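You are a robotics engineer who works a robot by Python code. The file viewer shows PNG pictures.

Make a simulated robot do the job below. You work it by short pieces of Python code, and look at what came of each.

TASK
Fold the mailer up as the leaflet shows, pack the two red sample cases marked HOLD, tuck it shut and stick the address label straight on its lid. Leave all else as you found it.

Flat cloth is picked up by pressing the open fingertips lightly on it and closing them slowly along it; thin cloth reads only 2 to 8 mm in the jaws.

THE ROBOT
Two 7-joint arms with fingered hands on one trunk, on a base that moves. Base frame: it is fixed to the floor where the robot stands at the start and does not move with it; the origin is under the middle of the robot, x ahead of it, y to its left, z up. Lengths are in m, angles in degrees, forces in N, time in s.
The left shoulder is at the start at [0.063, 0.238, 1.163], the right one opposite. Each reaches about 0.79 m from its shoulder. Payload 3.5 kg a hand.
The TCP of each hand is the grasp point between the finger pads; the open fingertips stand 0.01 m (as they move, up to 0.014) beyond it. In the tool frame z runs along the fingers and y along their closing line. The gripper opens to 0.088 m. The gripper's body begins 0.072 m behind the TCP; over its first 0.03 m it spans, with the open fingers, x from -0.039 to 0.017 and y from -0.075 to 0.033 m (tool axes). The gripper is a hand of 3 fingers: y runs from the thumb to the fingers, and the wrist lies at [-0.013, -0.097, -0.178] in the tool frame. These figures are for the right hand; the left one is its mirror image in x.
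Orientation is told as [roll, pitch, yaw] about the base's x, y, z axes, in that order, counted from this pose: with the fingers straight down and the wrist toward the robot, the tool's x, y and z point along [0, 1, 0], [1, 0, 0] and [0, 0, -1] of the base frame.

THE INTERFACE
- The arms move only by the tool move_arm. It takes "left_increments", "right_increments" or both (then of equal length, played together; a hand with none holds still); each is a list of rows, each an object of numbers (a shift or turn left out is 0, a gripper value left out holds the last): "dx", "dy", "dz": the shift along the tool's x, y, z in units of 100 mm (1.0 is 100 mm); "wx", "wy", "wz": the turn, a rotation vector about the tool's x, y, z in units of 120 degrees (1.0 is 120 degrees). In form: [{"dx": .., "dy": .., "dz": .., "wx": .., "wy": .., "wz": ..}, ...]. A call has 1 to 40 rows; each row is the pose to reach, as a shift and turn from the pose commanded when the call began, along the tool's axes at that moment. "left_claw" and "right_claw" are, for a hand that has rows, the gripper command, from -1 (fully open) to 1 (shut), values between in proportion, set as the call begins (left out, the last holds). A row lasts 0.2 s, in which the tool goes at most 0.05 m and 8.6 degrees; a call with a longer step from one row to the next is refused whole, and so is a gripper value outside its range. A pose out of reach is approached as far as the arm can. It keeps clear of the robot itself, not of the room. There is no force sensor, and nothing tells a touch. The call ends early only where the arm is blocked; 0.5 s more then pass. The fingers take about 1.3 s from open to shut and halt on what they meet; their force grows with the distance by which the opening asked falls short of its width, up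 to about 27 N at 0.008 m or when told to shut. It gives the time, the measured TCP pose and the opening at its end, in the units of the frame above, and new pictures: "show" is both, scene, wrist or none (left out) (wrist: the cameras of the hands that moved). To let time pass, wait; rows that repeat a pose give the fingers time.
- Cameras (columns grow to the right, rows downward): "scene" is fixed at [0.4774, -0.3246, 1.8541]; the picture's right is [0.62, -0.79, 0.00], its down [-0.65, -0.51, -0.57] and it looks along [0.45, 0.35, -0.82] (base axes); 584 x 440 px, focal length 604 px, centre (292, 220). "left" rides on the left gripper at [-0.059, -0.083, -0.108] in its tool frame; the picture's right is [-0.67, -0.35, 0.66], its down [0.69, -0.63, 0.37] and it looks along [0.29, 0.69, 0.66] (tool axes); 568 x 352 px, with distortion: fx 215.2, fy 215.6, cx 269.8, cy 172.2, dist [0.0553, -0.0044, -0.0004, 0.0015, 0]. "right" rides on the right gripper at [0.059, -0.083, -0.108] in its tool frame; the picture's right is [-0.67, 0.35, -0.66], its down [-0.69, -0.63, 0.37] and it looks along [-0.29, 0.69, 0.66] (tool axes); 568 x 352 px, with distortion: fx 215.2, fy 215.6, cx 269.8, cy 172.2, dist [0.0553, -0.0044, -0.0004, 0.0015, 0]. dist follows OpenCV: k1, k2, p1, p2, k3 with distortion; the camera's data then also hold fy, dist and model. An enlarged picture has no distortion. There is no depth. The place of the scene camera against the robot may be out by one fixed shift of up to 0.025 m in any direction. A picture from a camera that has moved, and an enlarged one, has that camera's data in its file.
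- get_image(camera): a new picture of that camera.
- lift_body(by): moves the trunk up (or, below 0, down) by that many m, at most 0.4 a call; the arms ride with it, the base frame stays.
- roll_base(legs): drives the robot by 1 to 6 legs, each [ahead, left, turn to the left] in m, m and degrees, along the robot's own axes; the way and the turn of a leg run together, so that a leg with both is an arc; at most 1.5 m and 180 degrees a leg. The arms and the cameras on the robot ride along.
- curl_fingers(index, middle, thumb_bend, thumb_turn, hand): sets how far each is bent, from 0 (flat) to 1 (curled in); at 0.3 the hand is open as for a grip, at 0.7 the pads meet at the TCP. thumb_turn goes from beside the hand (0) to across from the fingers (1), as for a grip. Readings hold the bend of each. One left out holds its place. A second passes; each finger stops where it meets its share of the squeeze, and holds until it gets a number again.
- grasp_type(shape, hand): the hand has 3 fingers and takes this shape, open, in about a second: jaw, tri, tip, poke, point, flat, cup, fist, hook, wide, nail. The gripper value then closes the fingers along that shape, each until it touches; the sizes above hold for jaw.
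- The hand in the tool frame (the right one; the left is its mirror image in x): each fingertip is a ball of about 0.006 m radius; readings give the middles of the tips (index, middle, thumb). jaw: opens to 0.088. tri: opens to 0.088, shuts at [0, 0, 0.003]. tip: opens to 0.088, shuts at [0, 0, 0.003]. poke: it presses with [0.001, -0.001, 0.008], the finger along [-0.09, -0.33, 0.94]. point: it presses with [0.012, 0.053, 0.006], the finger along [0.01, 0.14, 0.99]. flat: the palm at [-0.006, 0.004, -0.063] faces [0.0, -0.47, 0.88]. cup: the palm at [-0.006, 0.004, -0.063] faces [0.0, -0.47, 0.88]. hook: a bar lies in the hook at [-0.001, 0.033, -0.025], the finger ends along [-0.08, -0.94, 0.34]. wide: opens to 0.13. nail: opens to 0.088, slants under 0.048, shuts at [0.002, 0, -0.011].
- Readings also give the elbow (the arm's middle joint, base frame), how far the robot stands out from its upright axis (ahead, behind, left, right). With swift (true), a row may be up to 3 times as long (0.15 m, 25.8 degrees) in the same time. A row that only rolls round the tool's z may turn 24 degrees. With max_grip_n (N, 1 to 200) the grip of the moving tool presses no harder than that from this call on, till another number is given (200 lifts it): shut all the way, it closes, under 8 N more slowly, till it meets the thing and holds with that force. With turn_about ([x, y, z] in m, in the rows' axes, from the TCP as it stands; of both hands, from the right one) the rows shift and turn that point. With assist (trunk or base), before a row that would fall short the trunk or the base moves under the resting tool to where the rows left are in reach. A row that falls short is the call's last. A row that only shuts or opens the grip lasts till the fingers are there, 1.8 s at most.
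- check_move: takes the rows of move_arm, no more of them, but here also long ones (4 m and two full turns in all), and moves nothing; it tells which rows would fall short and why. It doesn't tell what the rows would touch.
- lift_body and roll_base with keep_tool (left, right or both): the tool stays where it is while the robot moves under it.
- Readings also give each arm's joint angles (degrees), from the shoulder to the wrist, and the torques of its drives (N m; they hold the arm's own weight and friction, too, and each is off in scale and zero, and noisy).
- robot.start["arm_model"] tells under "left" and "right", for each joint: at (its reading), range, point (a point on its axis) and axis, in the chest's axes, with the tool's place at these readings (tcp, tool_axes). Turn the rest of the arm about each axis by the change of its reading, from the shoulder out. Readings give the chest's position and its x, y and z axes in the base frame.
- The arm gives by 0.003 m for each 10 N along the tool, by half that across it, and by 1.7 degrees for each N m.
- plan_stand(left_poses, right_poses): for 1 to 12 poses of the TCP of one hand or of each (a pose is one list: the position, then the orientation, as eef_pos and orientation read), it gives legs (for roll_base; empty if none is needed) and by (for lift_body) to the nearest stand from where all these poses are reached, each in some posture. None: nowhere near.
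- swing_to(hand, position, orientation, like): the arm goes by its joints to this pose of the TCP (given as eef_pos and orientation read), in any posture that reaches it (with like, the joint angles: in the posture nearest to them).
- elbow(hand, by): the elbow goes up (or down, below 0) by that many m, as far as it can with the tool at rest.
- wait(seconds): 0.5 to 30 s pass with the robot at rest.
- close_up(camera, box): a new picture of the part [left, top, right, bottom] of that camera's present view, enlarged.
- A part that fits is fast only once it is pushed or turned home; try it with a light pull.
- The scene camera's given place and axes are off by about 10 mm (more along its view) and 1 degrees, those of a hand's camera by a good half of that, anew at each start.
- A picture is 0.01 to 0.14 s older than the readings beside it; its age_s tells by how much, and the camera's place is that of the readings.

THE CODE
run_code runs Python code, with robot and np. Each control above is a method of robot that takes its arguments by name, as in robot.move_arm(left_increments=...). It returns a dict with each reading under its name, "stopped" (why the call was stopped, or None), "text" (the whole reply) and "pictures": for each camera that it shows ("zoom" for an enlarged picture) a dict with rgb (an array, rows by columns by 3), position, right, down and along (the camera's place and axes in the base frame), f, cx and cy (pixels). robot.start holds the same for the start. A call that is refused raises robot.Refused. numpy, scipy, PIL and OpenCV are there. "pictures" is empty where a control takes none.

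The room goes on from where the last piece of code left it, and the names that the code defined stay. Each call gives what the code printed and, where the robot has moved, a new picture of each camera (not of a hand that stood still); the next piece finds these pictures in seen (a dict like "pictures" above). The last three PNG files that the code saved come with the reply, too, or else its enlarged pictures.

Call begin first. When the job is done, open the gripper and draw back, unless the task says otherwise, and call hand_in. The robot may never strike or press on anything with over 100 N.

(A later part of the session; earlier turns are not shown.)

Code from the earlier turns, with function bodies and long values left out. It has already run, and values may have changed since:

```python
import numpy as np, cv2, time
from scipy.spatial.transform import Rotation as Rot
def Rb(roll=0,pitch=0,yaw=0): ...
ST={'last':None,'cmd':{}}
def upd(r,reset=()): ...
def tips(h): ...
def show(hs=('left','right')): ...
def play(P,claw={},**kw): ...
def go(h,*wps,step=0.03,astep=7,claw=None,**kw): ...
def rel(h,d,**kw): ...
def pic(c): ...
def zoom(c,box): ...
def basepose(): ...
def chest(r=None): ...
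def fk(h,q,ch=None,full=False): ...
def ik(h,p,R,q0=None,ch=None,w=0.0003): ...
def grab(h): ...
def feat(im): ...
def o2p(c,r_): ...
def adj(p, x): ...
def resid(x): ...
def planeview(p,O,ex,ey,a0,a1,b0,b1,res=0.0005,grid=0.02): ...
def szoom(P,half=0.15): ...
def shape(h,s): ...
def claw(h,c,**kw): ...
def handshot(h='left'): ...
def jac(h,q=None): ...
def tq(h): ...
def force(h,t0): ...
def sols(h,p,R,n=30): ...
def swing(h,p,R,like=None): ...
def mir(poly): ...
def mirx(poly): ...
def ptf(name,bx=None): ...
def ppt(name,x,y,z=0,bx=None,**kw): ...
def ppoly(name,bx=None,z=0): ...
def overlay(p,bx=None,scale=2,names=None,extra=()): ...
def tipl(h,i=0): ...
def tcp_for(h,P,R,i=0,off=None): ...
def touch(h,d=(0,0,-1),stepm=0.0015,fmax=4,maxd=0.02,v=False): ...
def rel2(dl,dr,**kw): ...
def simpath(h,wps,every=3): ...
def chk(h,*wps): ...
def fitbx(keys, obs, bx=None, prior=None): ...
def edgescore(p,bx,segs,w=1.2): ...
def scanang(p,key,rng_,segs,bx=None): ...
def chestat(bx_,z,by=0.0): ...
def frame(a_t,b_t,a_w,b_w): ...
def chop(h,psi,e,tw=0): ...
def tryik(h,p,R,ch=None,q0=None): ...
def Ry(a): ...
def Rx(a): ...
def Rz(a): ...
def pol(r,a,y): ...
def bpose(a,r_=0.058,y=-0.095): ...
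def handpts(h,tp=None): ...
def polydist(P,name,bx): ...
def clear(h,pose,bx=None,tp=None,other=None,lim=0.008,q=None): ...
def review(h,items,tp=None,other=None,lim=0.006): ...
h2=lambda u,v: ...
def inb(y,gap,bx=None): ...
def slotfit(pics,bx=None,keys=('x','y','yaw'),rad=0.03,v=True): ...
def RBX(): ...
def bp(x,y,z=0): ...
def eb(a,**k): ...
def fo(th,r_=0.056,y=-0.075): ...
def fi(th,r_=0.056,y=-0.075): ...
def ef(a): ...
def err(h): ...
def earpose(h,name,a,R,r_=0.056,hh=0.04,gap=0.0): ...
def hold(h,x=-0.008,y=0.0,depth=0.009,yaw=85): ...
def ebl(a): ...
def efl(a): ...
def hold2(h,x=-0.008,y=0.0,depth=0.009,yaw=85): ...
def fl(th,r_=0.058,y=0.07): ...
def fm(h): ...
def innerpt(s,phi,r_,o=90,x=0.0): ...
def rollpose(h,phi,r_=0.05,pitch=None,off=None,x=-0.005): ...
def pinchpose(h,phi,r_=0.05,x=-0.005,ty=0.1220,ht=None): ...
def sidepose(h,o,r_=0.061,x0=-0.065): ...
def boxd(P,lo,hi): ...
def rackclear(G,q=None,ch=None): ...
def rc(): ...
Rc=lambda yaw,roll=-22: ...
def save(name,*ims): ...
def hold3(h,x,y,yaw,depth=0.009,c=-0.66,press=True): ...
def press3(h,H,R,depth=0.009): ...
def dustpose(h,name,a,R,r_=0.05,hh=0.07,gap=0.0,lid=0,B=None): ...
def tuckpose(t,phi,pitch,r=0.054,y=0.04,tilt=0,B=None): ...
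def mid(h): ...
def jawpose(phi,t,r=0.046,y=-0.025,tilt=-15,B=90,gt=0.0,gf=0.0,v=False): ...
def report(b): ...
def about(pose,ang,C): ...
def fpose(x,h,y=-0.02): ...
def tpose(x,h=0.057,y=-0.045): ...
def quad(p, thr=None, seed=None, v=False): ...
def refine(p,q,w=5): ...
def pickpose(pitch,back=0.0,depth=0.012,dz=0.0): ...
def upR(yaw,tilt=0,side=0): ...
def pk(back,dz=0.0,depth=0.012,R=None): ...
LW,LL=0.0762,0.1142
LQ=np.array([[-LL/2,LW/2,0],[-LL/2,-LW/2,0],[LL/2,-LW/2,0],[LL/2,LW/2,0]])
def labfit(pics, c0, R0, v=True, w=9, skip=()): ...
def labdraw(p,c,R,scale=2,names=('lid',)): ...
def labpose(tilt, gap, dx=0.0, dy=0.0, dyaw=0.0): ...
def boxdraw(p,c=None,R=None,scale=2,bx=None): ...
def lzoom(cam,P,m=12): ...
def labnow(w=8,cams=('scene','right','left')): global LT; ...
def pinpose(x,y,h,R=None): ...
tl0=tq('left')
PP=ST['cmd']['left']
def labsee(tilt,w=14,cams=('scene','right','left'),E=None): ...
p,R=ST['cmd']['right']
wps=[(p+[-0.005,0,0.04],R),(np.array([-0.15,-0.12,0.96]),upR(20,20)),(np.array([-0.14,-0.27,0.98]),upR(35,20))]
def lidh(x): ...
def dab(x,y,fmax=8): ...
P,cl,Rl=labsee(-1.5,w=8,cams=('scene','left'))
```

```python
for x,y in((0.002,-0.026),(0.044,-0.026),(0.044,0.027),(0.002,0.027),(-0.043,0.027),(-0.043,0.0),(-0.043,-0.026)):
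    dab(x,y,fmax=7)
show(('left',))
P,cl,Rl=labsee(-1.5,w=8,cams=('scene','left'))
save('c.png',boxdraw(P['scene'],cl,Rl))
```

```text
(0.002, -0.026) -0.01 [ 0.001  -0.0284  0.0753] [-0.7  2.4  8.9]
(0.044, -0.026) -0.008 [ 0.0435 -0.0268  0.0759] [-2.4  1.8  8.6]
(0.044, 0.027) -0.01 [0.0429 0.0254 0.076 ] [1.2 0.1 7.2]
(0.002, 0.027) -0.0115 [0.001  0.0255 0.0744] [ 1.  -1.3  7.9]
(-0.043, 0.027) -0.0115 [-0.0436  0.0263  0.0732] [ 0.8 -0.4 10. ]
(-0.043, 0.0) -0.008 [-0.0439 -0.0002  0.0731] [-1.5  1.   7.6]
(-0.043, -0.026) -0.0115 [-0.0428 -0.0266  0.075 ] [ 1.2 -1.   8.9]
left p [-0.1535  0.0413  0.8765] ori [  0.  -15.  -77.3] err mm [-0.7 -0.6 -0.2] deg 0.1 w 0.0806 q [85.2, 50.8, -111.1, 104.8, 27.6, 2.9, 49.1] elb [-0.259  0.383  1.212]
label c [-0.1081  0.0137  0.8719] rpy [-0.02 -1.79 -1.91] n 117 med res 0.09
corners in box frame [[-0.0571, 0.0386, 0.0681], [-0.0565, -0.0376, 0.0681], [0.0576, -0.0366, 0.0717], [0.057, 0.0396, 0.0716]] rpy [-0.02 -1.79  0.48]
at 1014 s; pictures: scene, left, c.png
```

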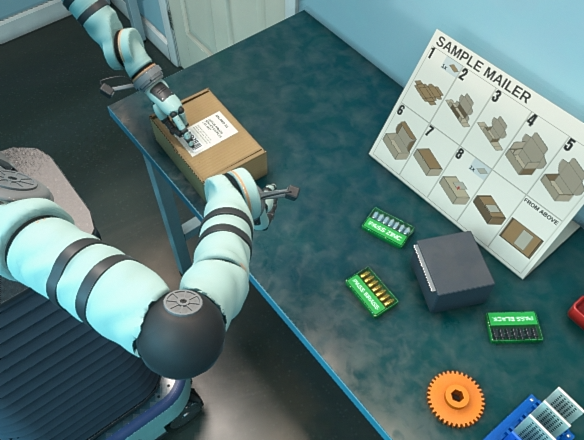

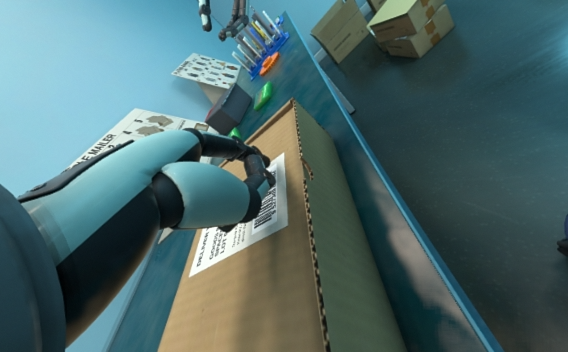

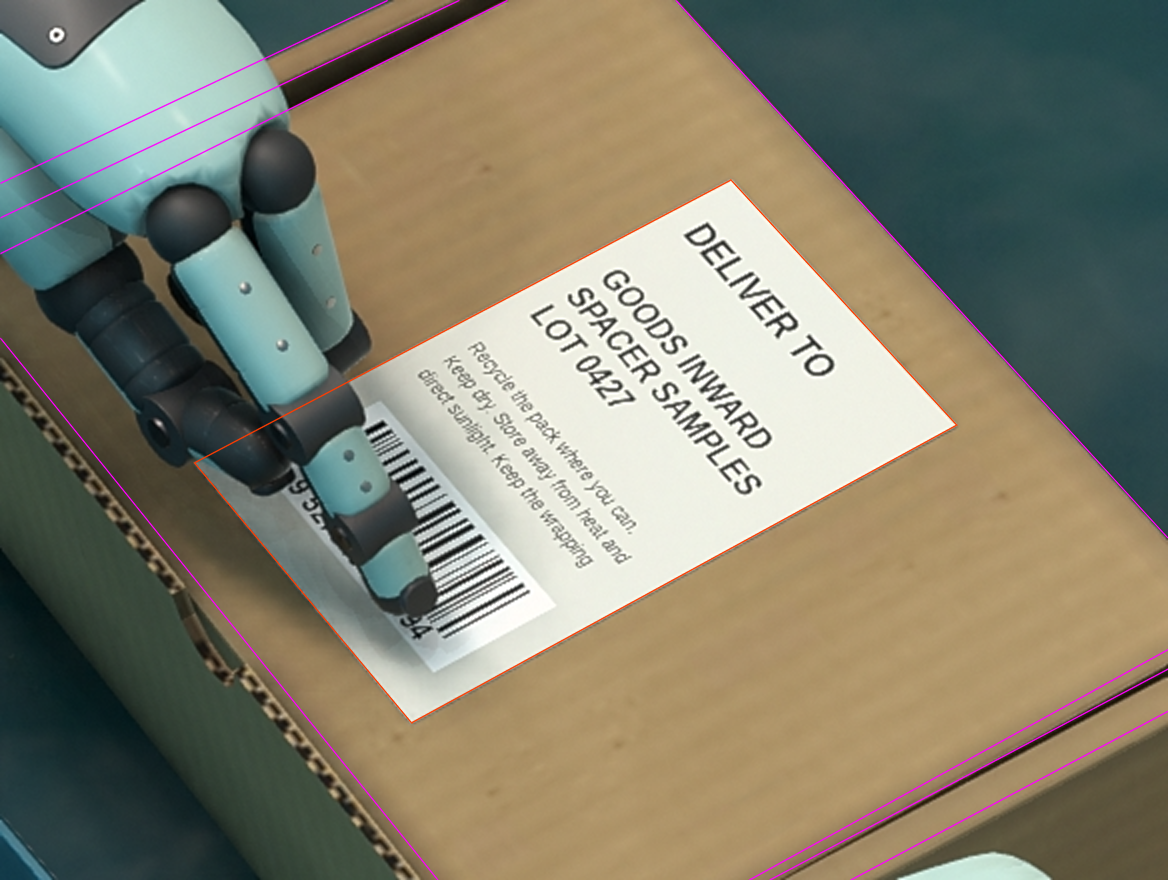

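```python
def lidview():
    z=szoom(bp(0,0,0.07),0.15)
    return z,planeview(z,bp(0,0,0.070),RBX()@[0,-1,0],RBX()@[-1,0,-0.03],-0.13,0.13,-0.09,0.09,res=0.00025,grid=0)
go('left',pinpose(-0.01,0.0,0.09),step=0.015)
z0,v0=lidview()
go('left',pinpose(-0.01,0.0,0.082),step=0.005); t0=tq('left'); PP=ST['cmd']['left']
for dz in(-0.006,-0.0075,-0.009):
    go('left',(PP[0]+[0,0,dz],PP[1]),step=0.003); F=force('left',t0)
    if F[2]>2.5: break
print(dz,F.round(1),((tips('left')[0]-bp(0,0,0))@RBX()).round(4))
rel('left',RBX()@[0.007,0,0.0002],step=0.0012); print(force('left',t0).round(1),((tips('left')[0]-bp(0,0,0))@RBX()).round(4))
rel('left',[0,0,0.015],step=0.005); go('left',pinpose(-0.01,0.0,0.09),step=0.015)
z1,v1=lidview()
d=np.clip(128+2*(v1.astype(int)-v0.astype(int)),0,255).astype(np.uint8)
save('a.png',v1); save('b.png',d)
P,cl,Rl=labsee(-1.5,w=14,cams=('scene','left'))
```

```text
-0.0075 [0.4 0.1 3.5] [-0.0109 -0.0015  0.0738]
[-3.3 -0.5  5.8] [-0.0055 -0.001   0.0764]
label c [-0.108   0.0138  0.8717] rpy [-0.22 -1.82 -1.97] n 125 med res 0.30
corners in box frame [[-0.057, 0.0387, 0.0678], [-0.0565, -0.0375, 0.0681], [0.0577, -0.0366, 0.0717], [0.0571, 0.0396, 0.0714]] rpy [-0.22 -1.82  0.42]
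at 1021 s; pictures: scene, left, a.png, b.png
```

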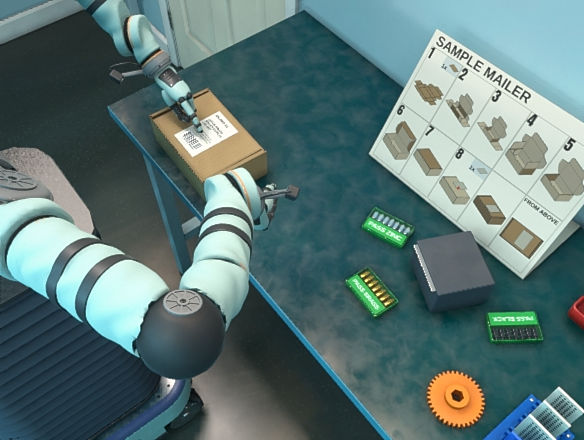

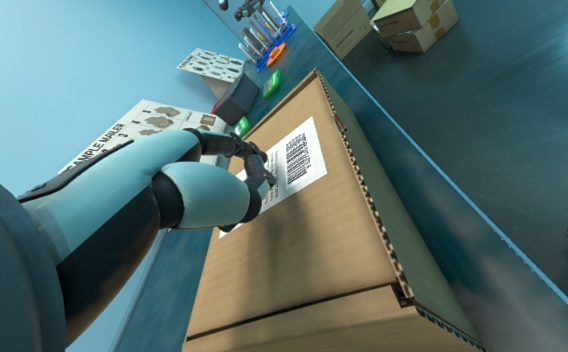

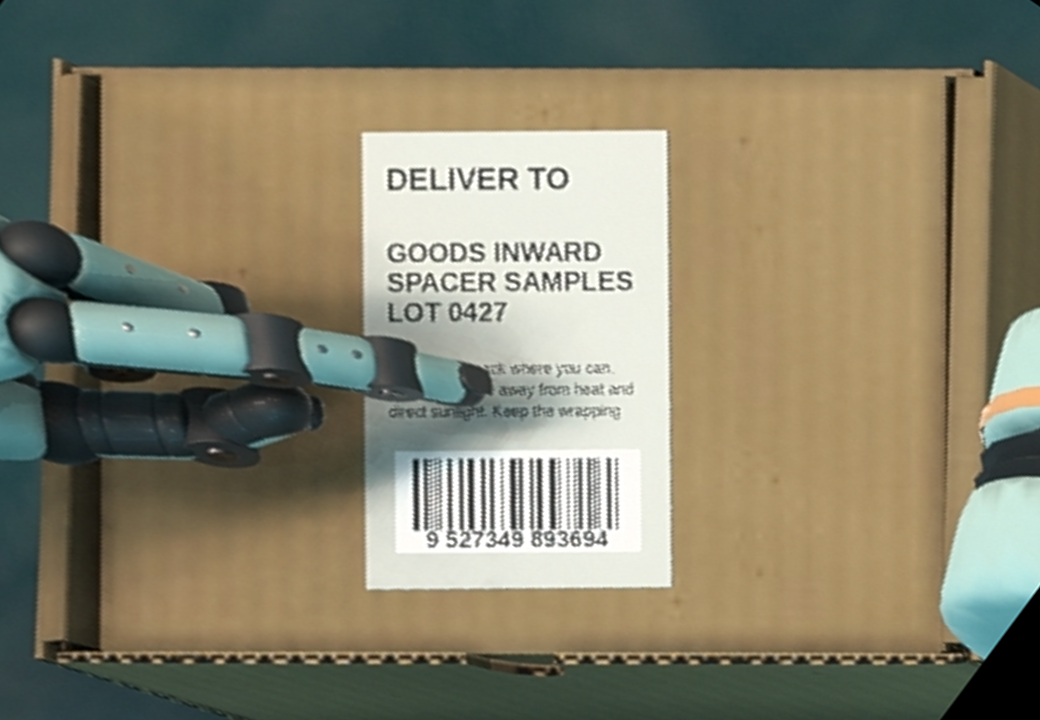

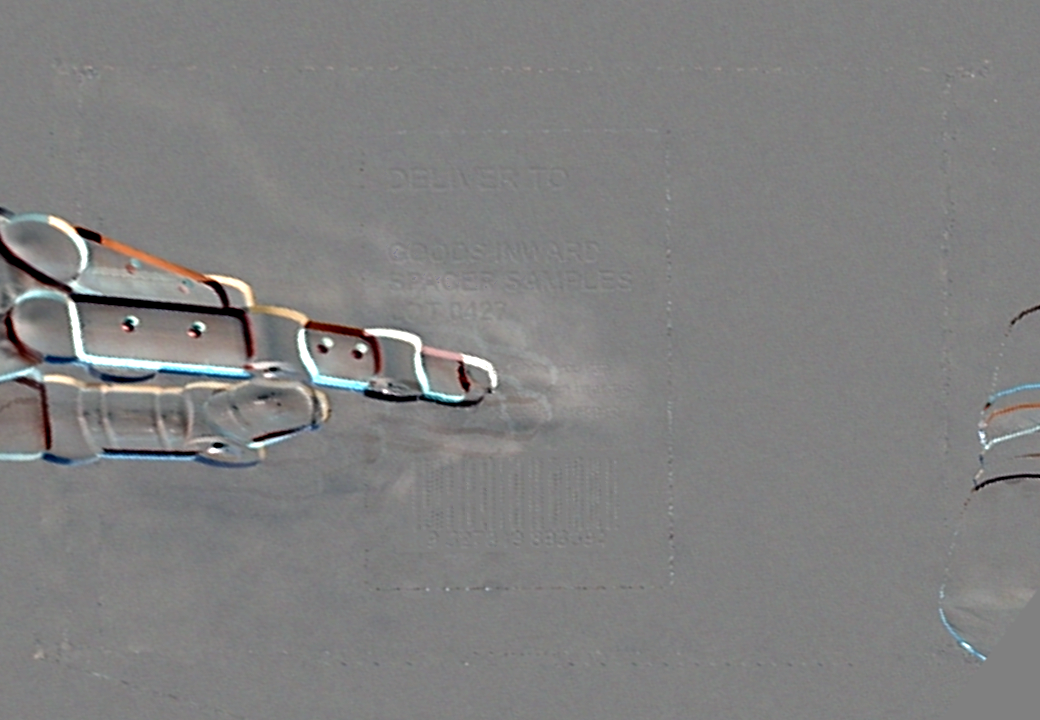

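```python
rel('left',[0,0,0.06],step=0.02)
wl=[(np.array([-0.16,0.20,1.03]),Rb(0,-10,-65)),(np.array([-0.23,0.30,1.05]),Rb(0,-10,-55))]
print(chk('left',*wl)[:60]); go('left',*wl)
shape('left','jaw'); claw('left',-1)
wr=[(np.array([-0.20,-0.33,1.03]),upR(40,25)),(np.array([-0.27,-0.40,1.03]),upR(45,30))]
print(chk('right',*wr)[:60]); go('right',*wr); claw('right',-1)
upd(robot.wait(seconds=15)); show()
now=pic('scene')['rgb']; st=robot.start['pictures']['scene']['rgb']
save('a.png',cv2.resize(np.hstack([st,now]),None,fx=1.5,fy=1.5,interpolation=cv2.INTER_CUBIC))
save('b.png',cv2.resize(np.clip(128+(now.astype(int)-st.astype(int)),0,255).astype(np.uint8),None,fx=2,fy=2))
z=szoom(bp(0,0,0.05),0.17); save('c.png',cv2.resize(z['rgb'],None,fx=2,fy=2,interpolation=cv2.INTER_CUBIC))
```

```text
every row is in reach
left fingertips at the last pose, as n
every row is in reach
right fingertips at the last pose, as 
left p [-0.2304  0.3012  1.048 ] ori [ -0.3 -10.  -55.2] err mm [-0.4  1.2 -2. ] deg 0.4 w 0.0866 q [131.2, 119.2, -140.1, 130.7, -68.8, 40.3, 126.4] elb [-0.54   0.534  1.279]
right p [-0.2689 -0.3993  1.0292] ori [   0.3   59.8 -135.1] err mm [ 1.1  0.7 -0.8] deg 0.4 w 0.0817 q [-11.8, 53.1, 39.6, 130.1, 133.9, -134.1, -156.8] elb [-0.59  -0.49   1.046]
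at 1053 s; pictures: scene, right, left, a.png, b.png, c.png
```

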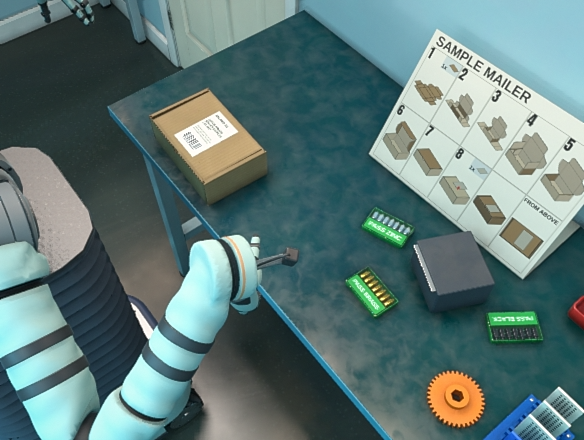

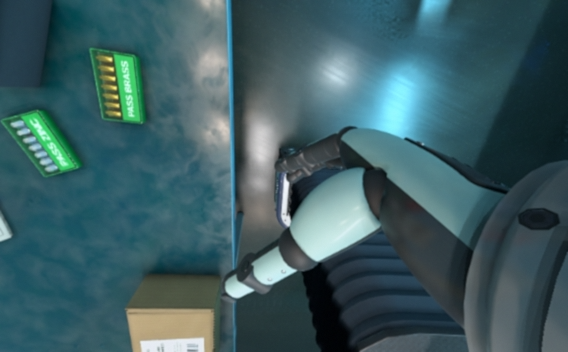

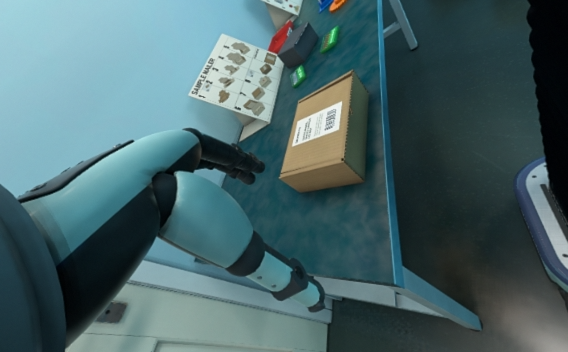

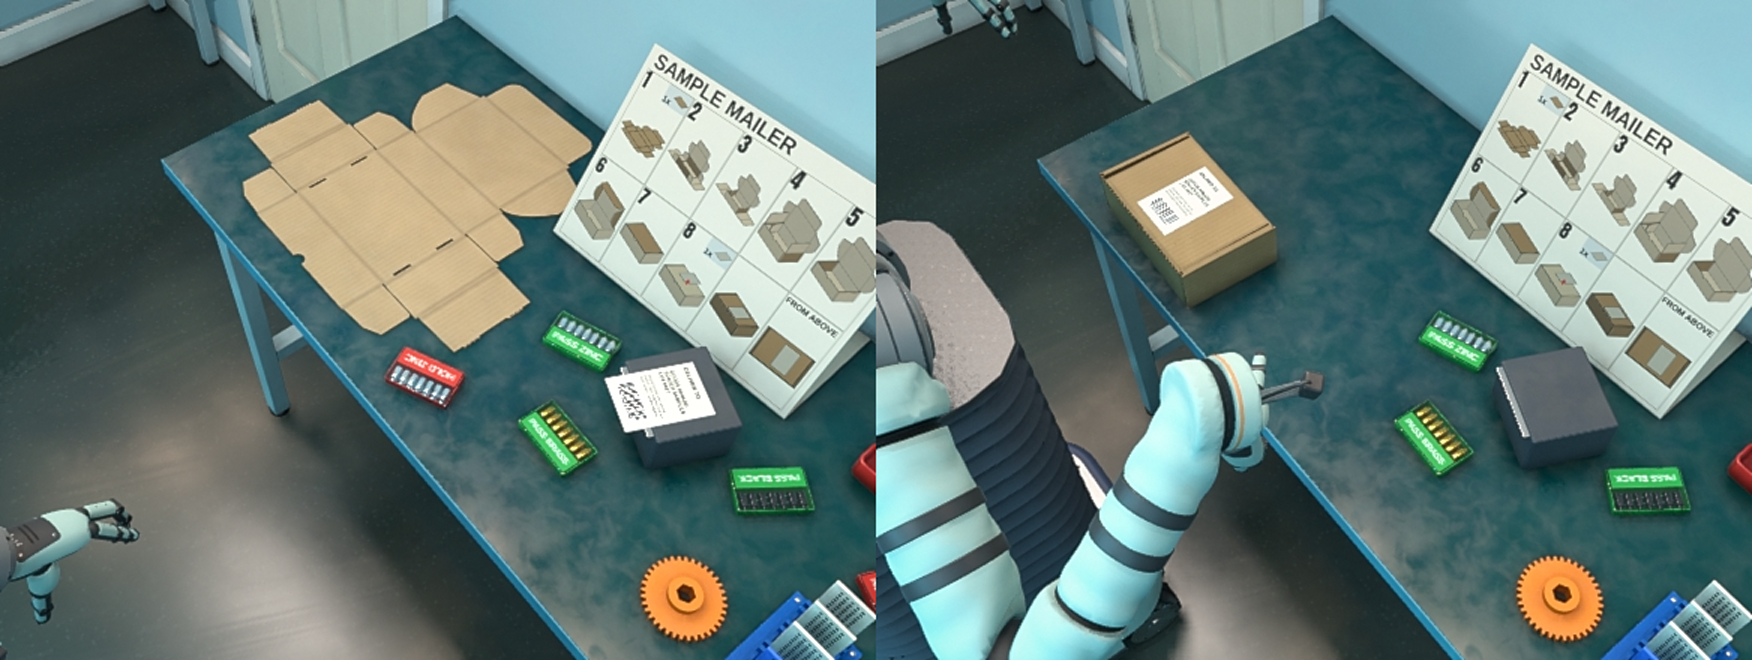

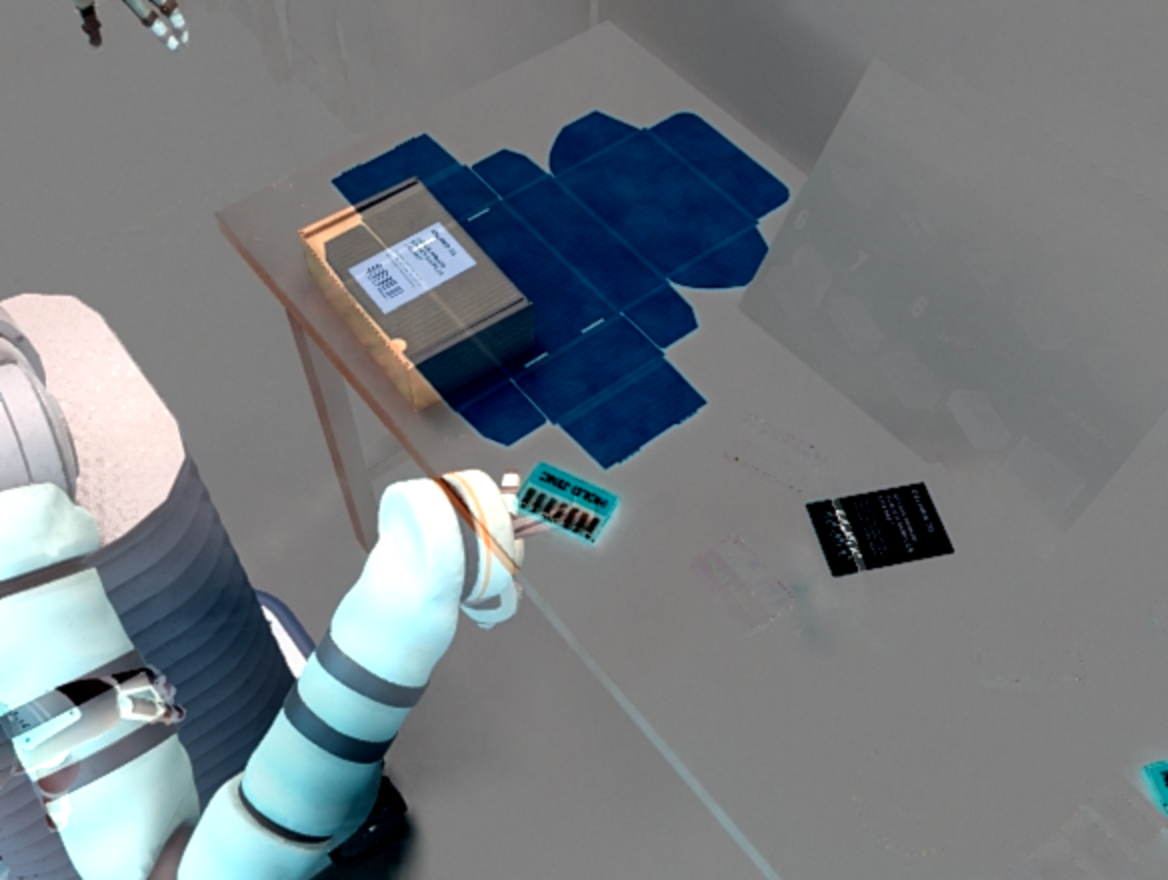

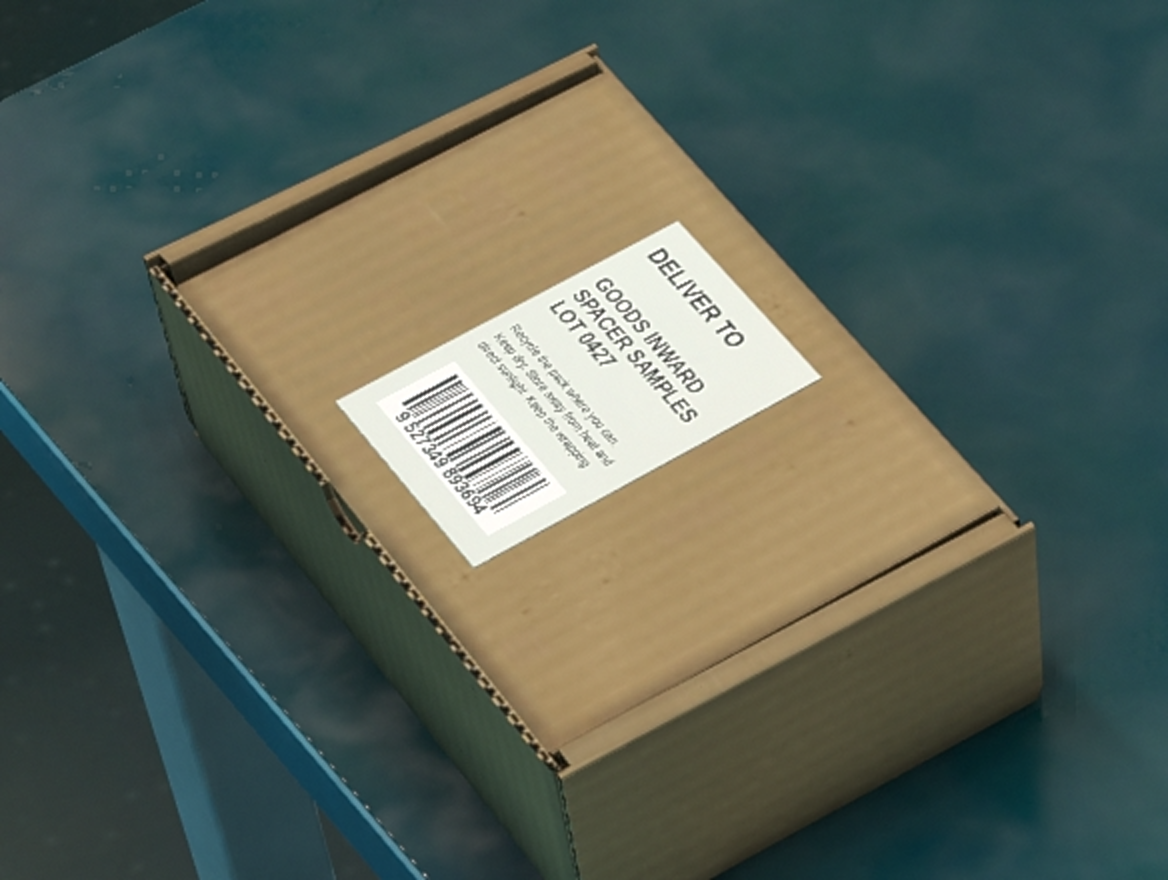

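Request:
hand_in()

```text
Handed in.
```

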